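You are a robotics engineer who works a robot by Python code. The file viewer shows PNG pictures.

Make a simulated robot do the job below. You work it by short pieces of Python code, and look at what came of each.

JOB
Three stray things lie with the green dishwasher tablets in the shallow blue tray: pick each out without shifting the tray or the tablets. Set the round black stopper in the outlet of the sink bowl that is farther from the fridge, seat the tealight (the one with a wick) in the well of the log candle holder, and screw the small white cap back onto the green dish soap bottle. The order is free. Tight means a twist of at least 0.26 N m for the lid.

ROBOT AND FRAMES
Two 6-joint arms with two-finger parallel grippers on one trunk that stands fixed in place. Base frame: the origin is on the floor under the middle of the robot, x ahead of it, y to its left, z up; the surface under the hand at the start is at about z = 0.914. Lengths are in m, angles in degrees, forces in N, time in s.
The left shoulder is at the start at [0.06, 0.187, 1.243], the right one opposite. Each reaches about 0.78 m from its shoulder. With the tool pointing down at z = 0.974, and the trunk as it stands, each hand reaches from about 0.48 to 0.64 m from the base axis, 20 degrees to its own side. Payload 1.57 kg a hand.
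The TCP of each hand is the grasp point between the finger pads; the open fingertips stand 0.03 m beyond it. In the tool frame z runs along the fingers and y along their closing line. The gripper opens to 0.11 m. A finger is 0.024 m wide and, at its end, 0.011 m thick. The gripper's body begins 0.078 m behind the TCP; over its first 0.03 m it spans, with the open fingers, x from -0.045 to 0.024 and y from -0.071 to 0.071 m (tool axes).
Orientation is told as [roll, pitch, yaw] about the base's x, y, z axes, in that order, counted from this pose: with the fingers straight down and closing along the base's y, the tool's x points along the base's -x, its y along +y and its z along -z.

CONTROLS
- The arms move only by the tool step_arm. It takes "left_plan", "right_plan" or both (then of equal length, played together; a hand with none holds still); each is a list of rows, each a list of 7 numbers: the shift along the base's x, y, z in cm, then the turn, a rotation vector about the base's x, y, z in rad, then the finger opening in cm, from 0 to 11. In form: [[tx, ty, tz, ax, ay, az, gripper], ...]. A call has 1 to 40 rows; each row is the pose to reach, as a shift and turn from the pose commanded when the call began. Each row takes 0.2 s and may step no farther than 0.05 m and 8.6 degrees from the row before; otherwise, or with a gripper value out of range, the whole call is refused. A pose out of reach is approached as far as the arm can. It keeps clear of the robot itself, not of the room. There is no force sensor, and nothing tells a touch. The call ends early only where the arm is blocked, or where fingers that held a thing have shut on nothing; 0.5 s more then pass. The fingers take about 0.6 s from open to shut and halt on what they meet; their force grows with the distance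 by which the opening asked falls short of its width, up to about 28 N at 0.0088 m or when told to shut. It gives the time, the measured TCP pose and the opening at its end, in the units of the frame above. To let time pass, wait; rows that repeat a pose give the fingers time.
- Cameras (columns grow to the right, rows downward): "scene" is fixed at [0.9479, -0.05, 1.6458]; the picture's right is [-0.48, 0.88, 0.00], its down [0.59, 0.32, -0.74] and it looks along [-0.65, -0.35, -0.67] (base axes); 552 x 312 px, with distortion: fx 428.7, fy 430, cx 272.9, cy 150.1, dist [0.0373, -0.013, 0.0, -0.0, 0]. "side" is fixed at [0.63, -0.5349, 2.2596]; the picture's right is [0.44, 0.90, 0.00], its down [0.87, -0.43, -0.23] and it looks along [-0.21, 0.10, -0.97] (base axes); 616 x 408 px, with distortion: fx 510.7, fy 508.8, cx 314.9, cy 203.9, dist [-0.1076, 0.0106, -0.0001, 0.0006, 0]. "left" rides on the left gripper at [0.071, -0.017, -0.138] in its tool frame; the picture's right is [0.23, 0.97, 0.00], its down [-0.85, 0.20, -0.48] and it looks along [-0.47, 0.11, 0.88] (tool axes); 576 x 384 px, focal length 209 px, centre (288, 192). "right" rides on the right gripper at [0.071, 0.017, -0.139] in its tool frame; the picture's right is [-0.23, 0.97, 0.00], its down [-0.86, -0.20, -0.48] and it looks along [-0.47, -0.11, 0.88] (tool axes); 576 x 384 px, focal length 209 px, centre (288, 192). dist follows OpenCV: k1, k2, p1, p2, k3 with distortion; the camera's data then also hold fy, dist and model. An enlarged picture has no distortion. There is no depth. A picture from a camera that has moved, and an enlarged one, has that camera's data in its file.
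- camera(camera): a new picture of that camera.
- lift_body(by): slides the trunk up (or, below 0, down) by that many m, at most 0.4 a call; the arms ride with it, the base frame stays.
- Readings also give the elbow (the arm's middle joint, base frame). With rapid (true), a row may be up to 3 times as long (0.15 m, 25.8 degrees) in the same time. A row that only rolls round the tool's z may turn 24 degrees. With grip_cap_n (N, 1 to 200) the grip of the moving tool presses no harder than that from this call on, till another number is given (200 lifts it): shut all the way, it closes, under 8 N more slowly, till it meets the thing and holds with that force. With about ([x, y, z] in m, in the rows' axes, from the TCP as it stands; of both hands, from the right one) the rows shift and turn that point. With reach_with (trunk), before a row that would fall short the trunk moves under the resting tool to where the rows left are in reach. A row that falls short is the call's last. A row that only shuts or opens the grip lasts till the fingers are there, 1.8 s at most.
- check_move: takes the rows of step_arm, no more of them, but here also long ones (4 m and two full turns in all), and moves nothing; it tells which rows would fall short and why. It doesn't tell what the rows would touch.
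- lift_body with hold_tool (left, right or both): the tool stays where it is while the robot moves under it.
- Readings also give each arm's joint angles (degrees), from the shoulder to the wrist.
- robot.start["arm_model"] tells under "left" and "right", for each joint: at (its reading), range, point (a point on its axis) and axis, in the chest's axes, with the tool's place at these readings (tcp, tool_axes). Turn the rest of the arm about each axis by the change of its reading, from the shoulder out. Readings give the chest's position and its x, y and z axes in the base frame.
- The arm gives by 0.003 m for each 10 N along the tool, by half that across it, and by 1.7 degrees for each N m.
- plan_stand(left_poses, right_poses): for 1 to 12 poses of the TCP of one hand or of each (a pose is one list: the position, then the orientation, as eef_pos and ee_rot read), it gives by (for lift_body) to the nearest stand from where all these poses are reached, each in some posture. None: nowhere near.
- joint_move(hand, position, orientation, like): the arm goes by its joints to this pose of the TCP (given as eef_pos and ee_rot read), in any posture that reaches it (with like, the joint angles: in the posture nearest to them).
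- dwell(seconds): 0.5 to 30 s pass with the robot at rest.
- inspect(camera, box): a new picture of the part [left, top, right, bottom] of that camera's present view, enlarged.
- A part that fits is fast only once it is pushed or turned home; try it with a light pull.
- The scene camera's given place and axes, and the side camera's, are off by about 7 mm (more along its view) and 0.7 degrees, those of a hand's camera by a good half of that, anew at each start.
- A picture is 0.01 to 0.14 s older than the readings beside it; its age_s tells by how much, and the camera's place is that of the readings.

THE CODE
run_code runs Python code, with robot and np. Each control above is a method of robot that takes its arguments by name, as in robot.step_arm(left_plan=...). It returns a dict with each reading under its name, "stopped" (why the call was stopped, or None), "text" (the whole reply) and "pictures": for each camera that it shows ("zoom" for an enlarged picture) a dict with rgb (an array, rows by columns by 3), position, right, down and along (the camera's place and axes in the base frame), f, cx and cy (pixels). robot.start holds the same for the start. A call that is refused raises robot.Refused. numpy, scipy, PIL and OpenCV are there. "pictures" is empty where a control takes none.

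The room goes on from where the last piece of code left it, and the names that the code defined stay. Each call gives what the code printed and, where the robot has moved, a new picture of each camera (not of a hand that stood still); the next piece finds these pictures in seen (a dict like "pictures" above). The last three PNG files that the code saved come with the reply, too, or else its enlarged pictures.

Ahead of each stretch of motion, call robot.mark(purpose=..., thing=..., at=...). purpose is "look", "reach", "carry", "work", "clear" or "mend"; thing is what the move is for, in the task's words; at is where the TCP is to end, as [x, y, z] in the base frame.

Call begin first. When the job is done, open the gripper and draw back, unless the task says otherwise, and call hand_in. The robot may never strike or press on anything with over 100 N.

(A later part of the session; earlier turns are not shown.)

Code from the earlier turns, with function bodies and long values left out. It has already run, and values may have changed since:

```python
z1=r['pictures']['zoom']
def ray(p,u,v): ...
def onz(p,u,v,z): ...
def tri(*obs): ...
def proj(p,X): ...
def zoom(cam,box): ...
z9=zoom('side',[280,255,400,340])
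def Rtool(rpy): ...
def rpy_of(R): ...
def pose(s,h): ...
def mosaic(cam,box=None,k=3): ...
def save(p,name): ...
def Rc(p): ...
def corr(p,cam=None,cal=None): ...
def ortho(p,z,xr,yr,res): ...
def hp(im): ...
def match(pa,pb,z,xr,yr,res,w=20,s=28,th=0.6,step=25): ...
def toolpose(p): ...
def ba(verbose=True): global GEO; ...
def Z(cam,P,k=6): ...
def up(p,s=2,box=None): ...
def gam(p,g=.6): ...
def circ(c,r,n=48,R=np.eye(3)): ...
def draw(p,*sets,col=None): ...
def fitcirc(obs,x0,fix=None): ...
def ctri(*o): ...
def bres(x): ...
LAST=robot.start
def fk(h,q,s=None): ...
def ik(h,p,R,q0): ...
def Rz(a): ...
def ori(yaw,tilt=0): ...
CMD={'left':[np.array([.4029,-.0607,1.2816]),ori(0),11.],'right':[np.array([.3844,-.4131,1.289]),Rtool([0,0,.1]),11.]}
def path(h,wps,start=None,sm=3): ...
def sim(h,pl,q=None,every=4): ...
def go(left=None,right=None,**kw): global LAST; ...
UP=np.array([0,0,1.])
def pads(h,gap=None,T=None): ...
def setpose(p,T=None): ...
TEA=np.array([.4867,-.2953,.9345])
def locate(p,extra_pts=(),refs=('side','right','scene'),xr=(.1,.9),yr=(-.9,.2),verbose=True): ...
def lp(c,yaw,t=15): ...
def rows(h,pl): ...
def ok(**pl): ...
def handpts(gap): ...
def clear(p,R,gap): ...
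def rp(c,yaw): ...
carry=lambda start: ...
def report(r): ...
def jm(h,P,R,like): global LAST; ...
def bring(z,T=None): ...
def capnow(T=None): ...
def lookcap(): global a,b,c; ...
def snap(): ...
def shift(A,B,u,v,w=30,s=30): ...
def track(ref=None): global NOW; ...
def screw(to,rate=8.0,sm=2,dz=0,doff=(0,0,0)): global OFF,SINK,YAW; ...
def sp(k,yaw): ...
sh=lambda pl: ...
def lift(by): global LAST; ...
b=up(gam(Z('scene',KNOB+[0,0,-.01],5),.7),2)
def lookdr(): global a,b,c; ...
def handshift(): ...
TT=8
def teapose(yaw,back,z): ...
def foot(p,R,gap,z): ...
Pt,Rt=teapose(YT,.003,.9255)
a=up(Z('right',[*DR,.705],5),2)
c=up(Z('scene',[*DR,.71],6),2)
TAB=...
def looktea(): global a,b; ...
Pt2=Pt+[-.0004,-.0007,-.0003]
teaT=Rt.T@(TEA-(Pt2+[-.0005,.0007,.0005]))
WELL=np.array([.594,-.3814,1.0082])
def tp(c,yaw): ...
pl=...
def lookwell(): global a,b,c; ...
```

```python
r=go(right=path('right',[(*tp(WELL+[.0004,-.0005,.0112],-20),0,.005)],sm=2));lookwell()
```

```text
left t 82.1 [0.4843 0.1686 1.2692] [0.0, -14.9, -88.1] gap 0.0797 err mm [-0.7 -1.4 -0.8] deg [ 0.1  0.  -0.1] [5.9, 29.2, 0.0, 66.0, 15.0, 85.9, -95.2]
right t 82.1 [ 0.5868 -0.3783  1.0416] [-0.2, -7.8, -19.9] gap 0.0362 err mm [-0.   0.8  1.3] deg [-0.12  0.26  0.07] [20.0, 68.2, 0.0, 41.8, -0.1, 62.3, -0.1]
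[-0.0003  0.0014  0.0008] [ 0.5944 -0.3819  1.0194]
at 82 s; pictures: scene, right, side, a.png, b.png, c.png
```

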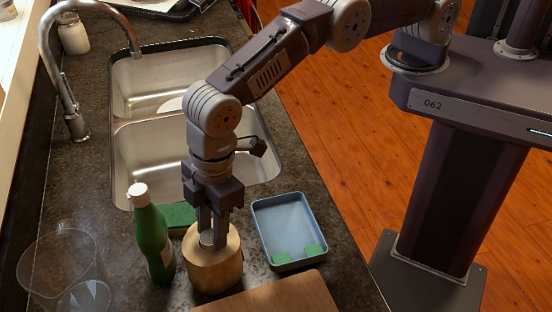

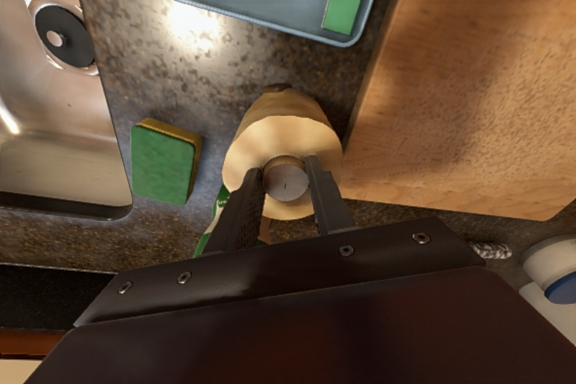

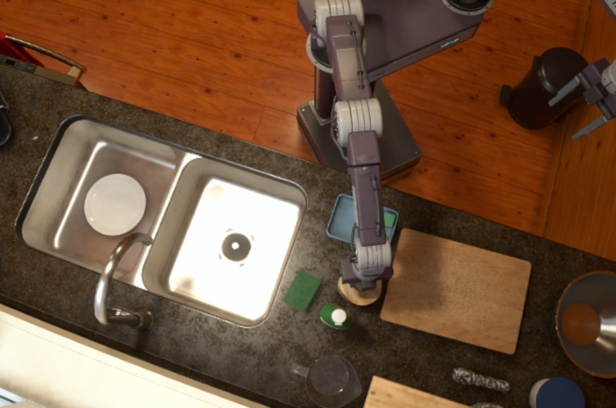

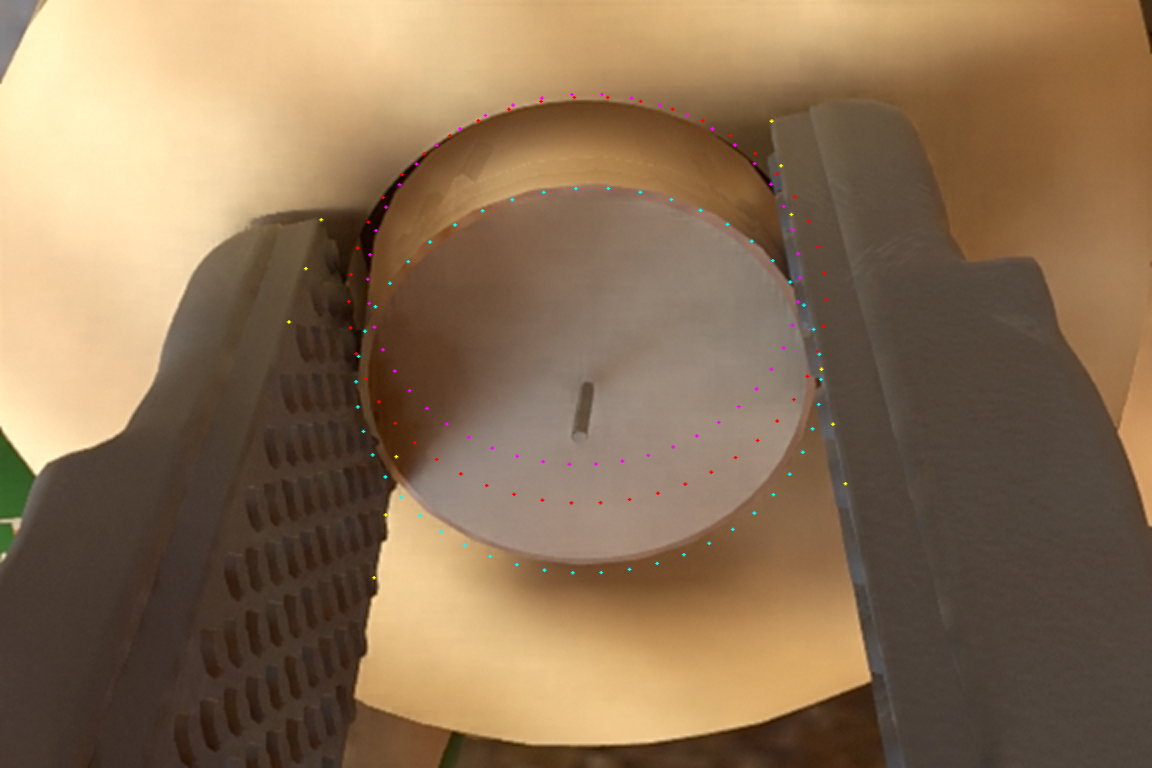

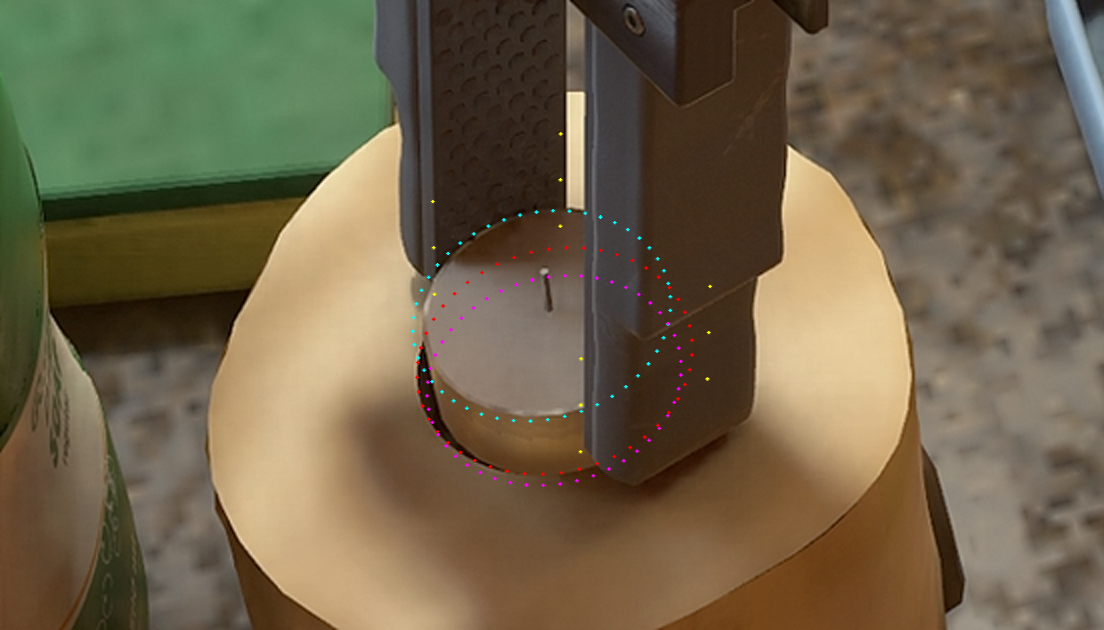

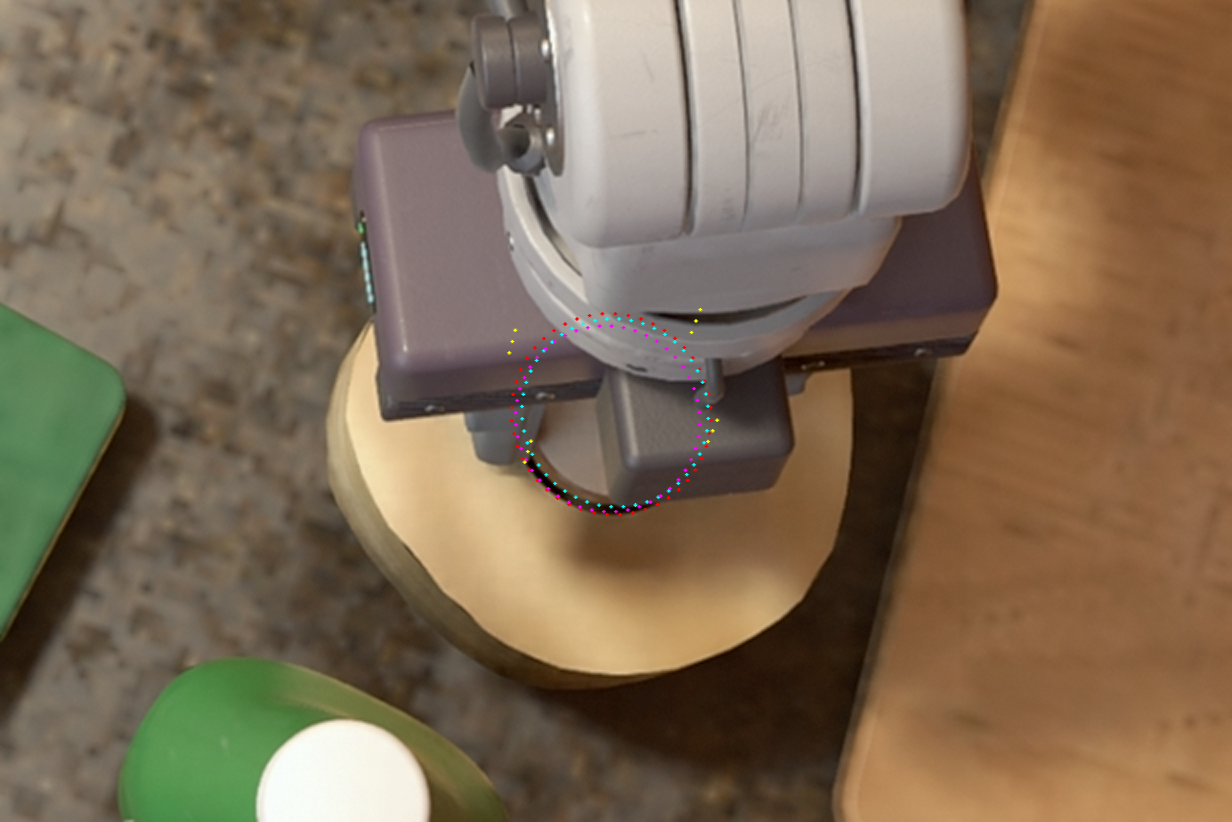

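```python
p,R,_=CMD['right']
END=np.array([.43,-.33,1.2])
robot.mark(purpose='clear',thing='tealight',at=END.tolist())
r=go(right=[[p,R,5.2]]);lookwell()
save(draw(b,circ(WELL,.0205),np.array([WELL,WELL+[0,0,.0074]])),'b.png')
```

```text
left t 82.7 [0.4842 0.1686 1.2692] [0.0, -14.9, -88.1] gap 0.0797 err mm [-0.8 -1.4 -0.8] deg [ 0.1  0.  -0.1] [5.9, 29.2, 0.0, 66.0, 15.0, 85.9, -95.2]
right t 82.7 [ 0.5866 -0.3788  1.0413] [0.3, -7.8, -19.9] gap 0.0524 err mm [-0.2  0.3  1. ] deg [0.35 0.09 0.14] [20.2, 67.8, 0.0, 42.6, 0.4, 61.5, -0.6]
[-0.0001  0.0004  0.0011] [ 0.5944 -0.3819  1.0194]
at 83 s; pictures: scene, right, side, a.png, c.png, b.png
```

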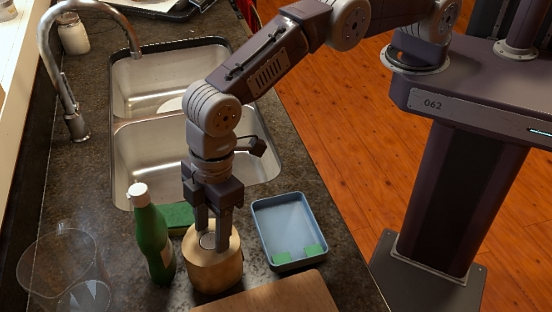

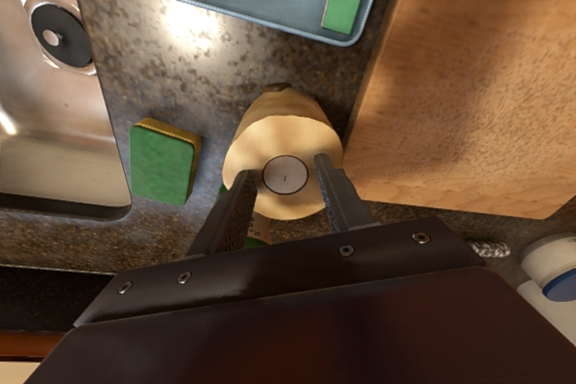

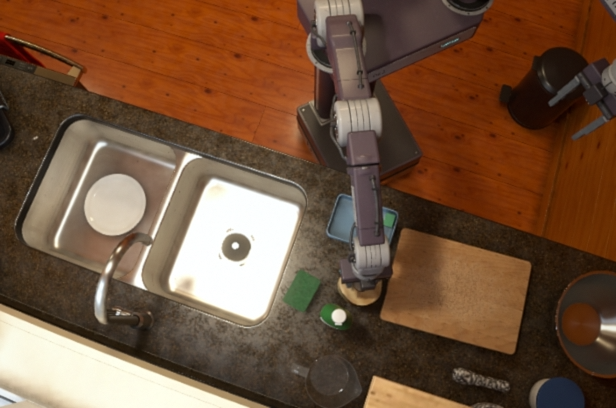

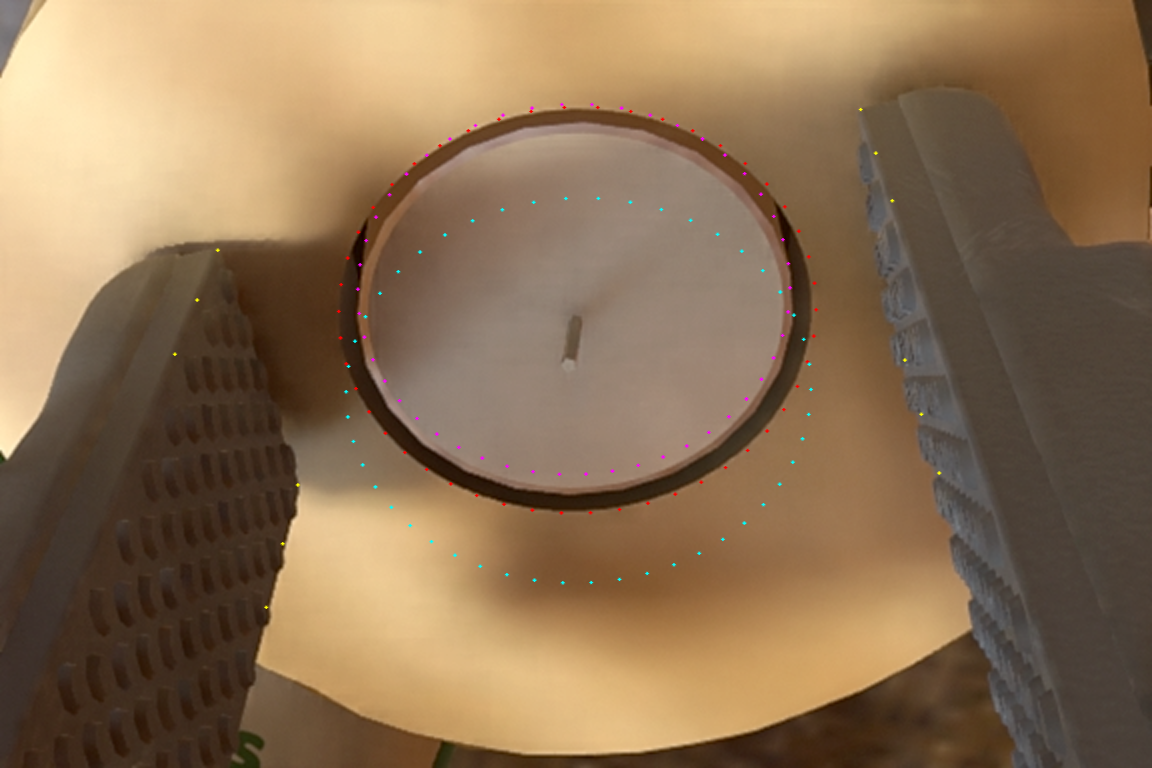

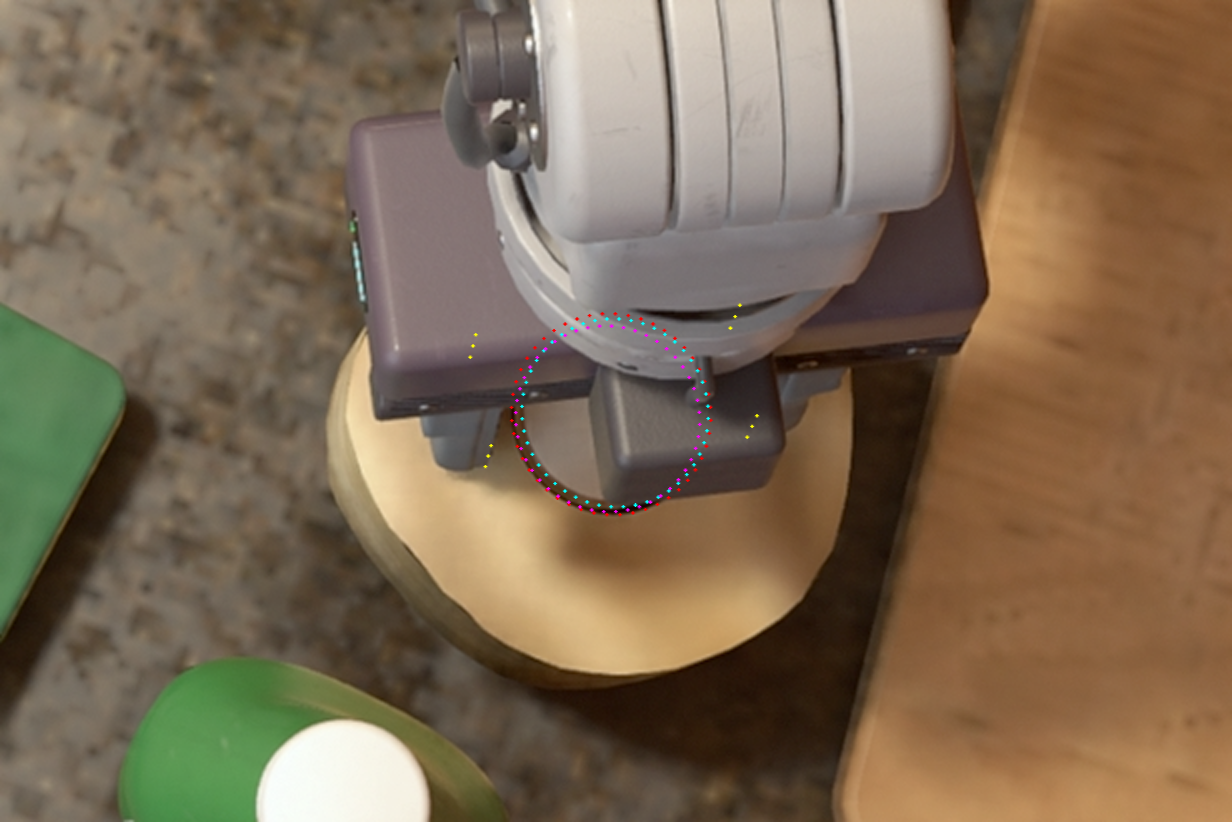

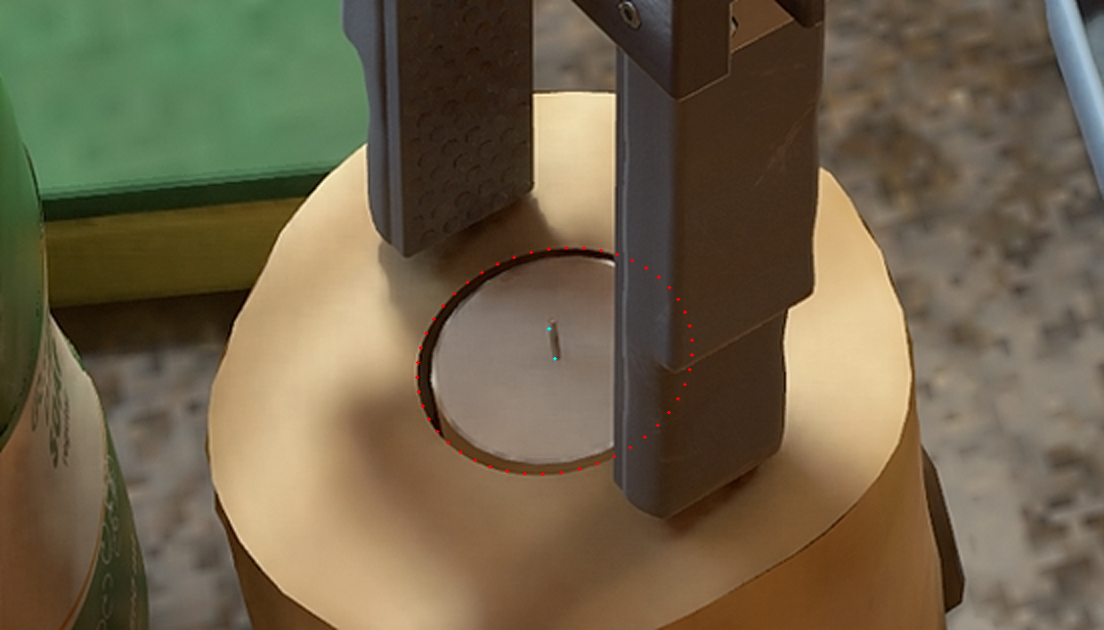

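```python
p,R,_=CMD['right']
pl=path('right',[(p+[-.012,.004,.035],R,5.6,.02),(END,R,10,.04)])
if ok(right=pl): r=go(right=pl,grip_cap_n=200)
e1=dict(zoom('side',[310,180,420,270]),cam='side');e2=dict(zoom('scene',[100,170,340,306]),cam='scene');e3=dict(zoom('side',[185,213,287,281]),cam='side');e9=dict(zoom('side',[280,255,400,340]),cam='side')
print('px (0.58 mm each): tray',shift(z1,e1,200,80,25,15),shift(z1,e1,148,250,22,15),'tablets',shift(z1,e1,420,185,35,15),shift(z1,e1,392,292,30,15),'log',shift(z9,e9,480,75,35,15),'sponge',shift(z9,e9,120,110,50,15))
save(np.hstack([z1['rgb'],e1['rgb']]),'a.png');save(up(e2,2),'b.png');save(np.hstack([e3['rgb'],e9['rgb']]),'c.png')
```

```text
every row is in reach
left t 85.2 [0.4843 0.1689 1.2689] [-0.1, -14.9, -88.1] gap 0.0797 err mm [-0.7 -1.1 -1.1] deg [ 0.1   0.1  -0.13] [5.9, 29.5, 0.0, 65.7, 15.0, 86.0, -95.2]
right t 85.2 [ 0.4286 -0.3293  1.2001] [0.2, -8.1, -20.0] gap 0.0979 err mm [-1.4  0.7  0.1] deg [ 0.15 -0.16  0.03] [21.4, 17.9, 0.0, 98.6, 0.5, 55.4, -1.7]
px (0.58 mm each): tray [-0.88  0.48  0.95] [-0.85 -0.13  0.98] tablets [-0.74  0.2   0.96] [-0.66  0.44  0.96] log [-0.01  0.03  1.  ] sponge [ 0. -0.  1.]
at 85 s; pictures: scene, right, side, a.png, b.png, c.png
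```

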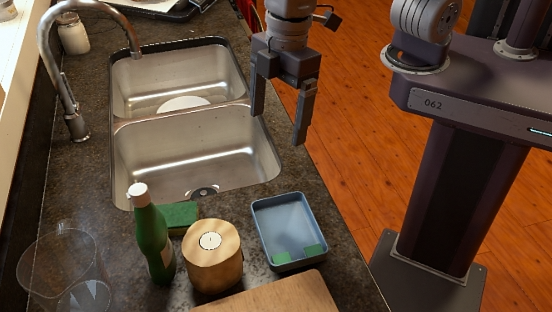

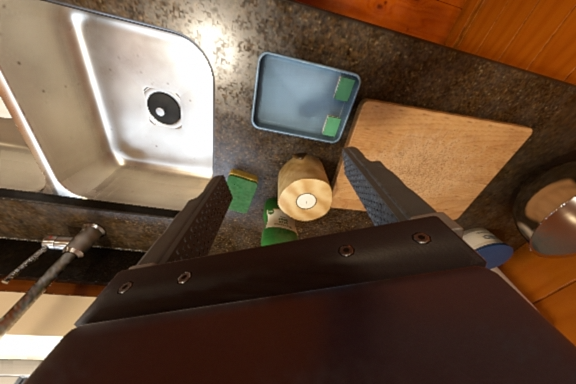

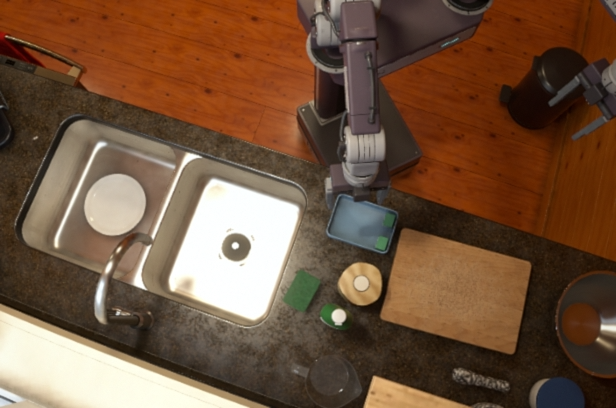

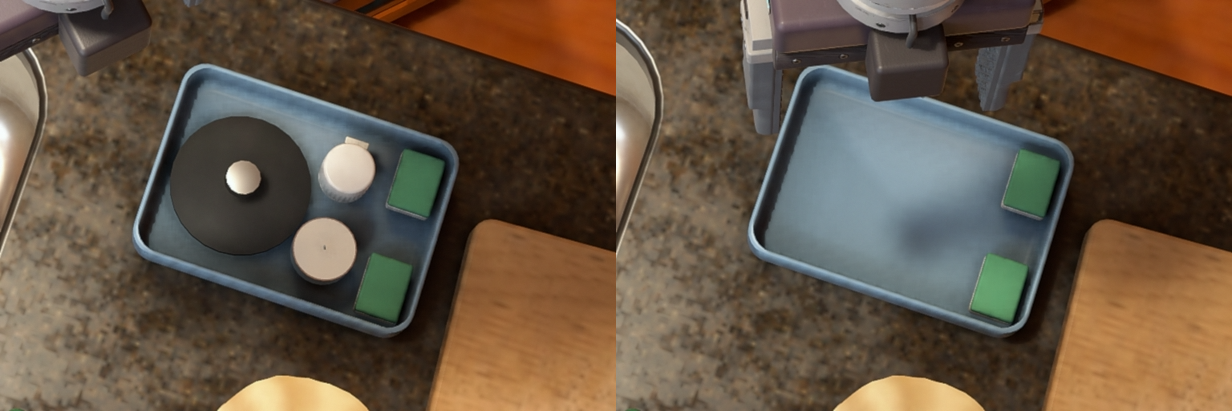

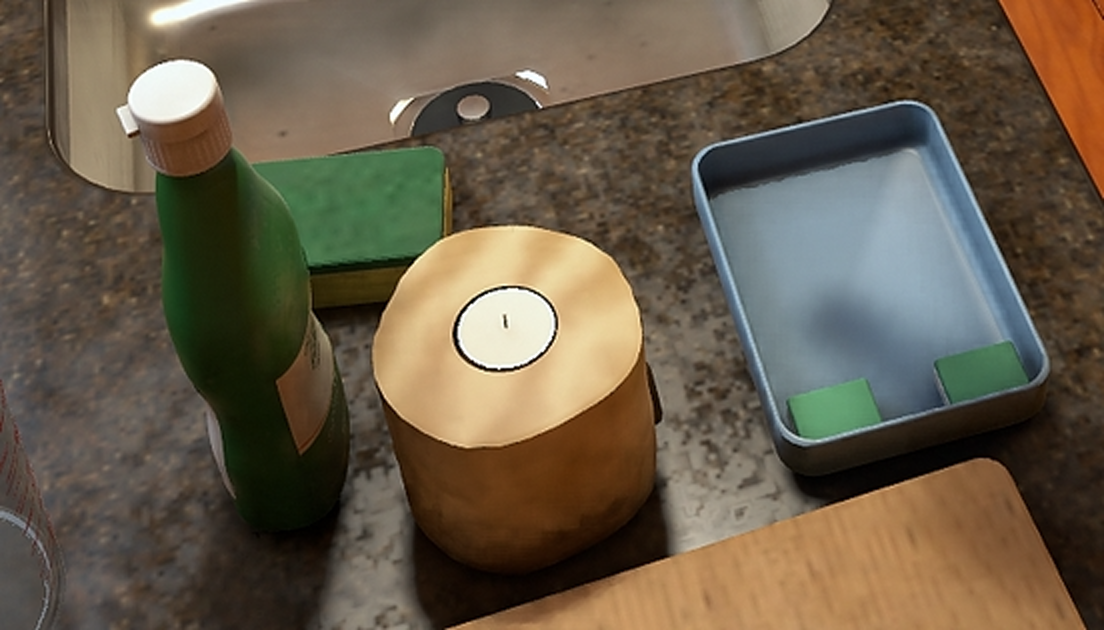

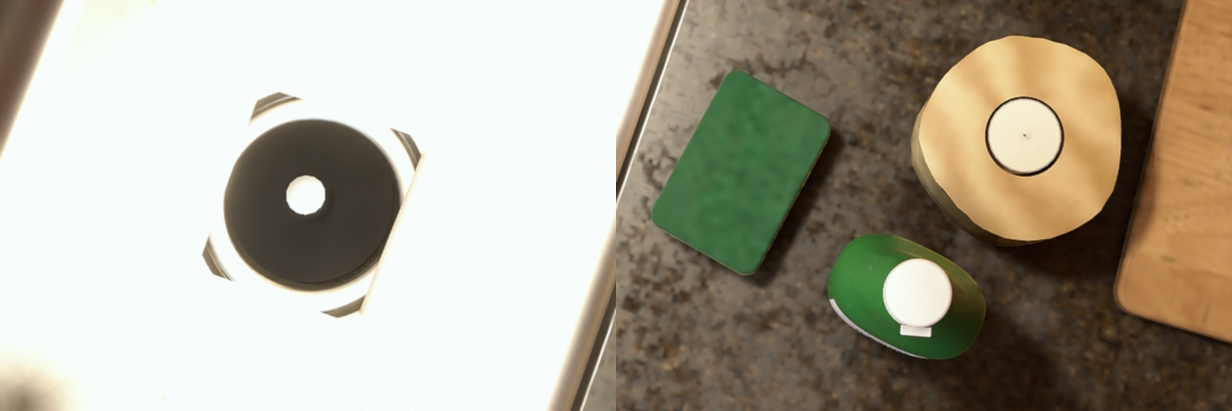

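Request:
hand_in()

```text
Handed in.
```

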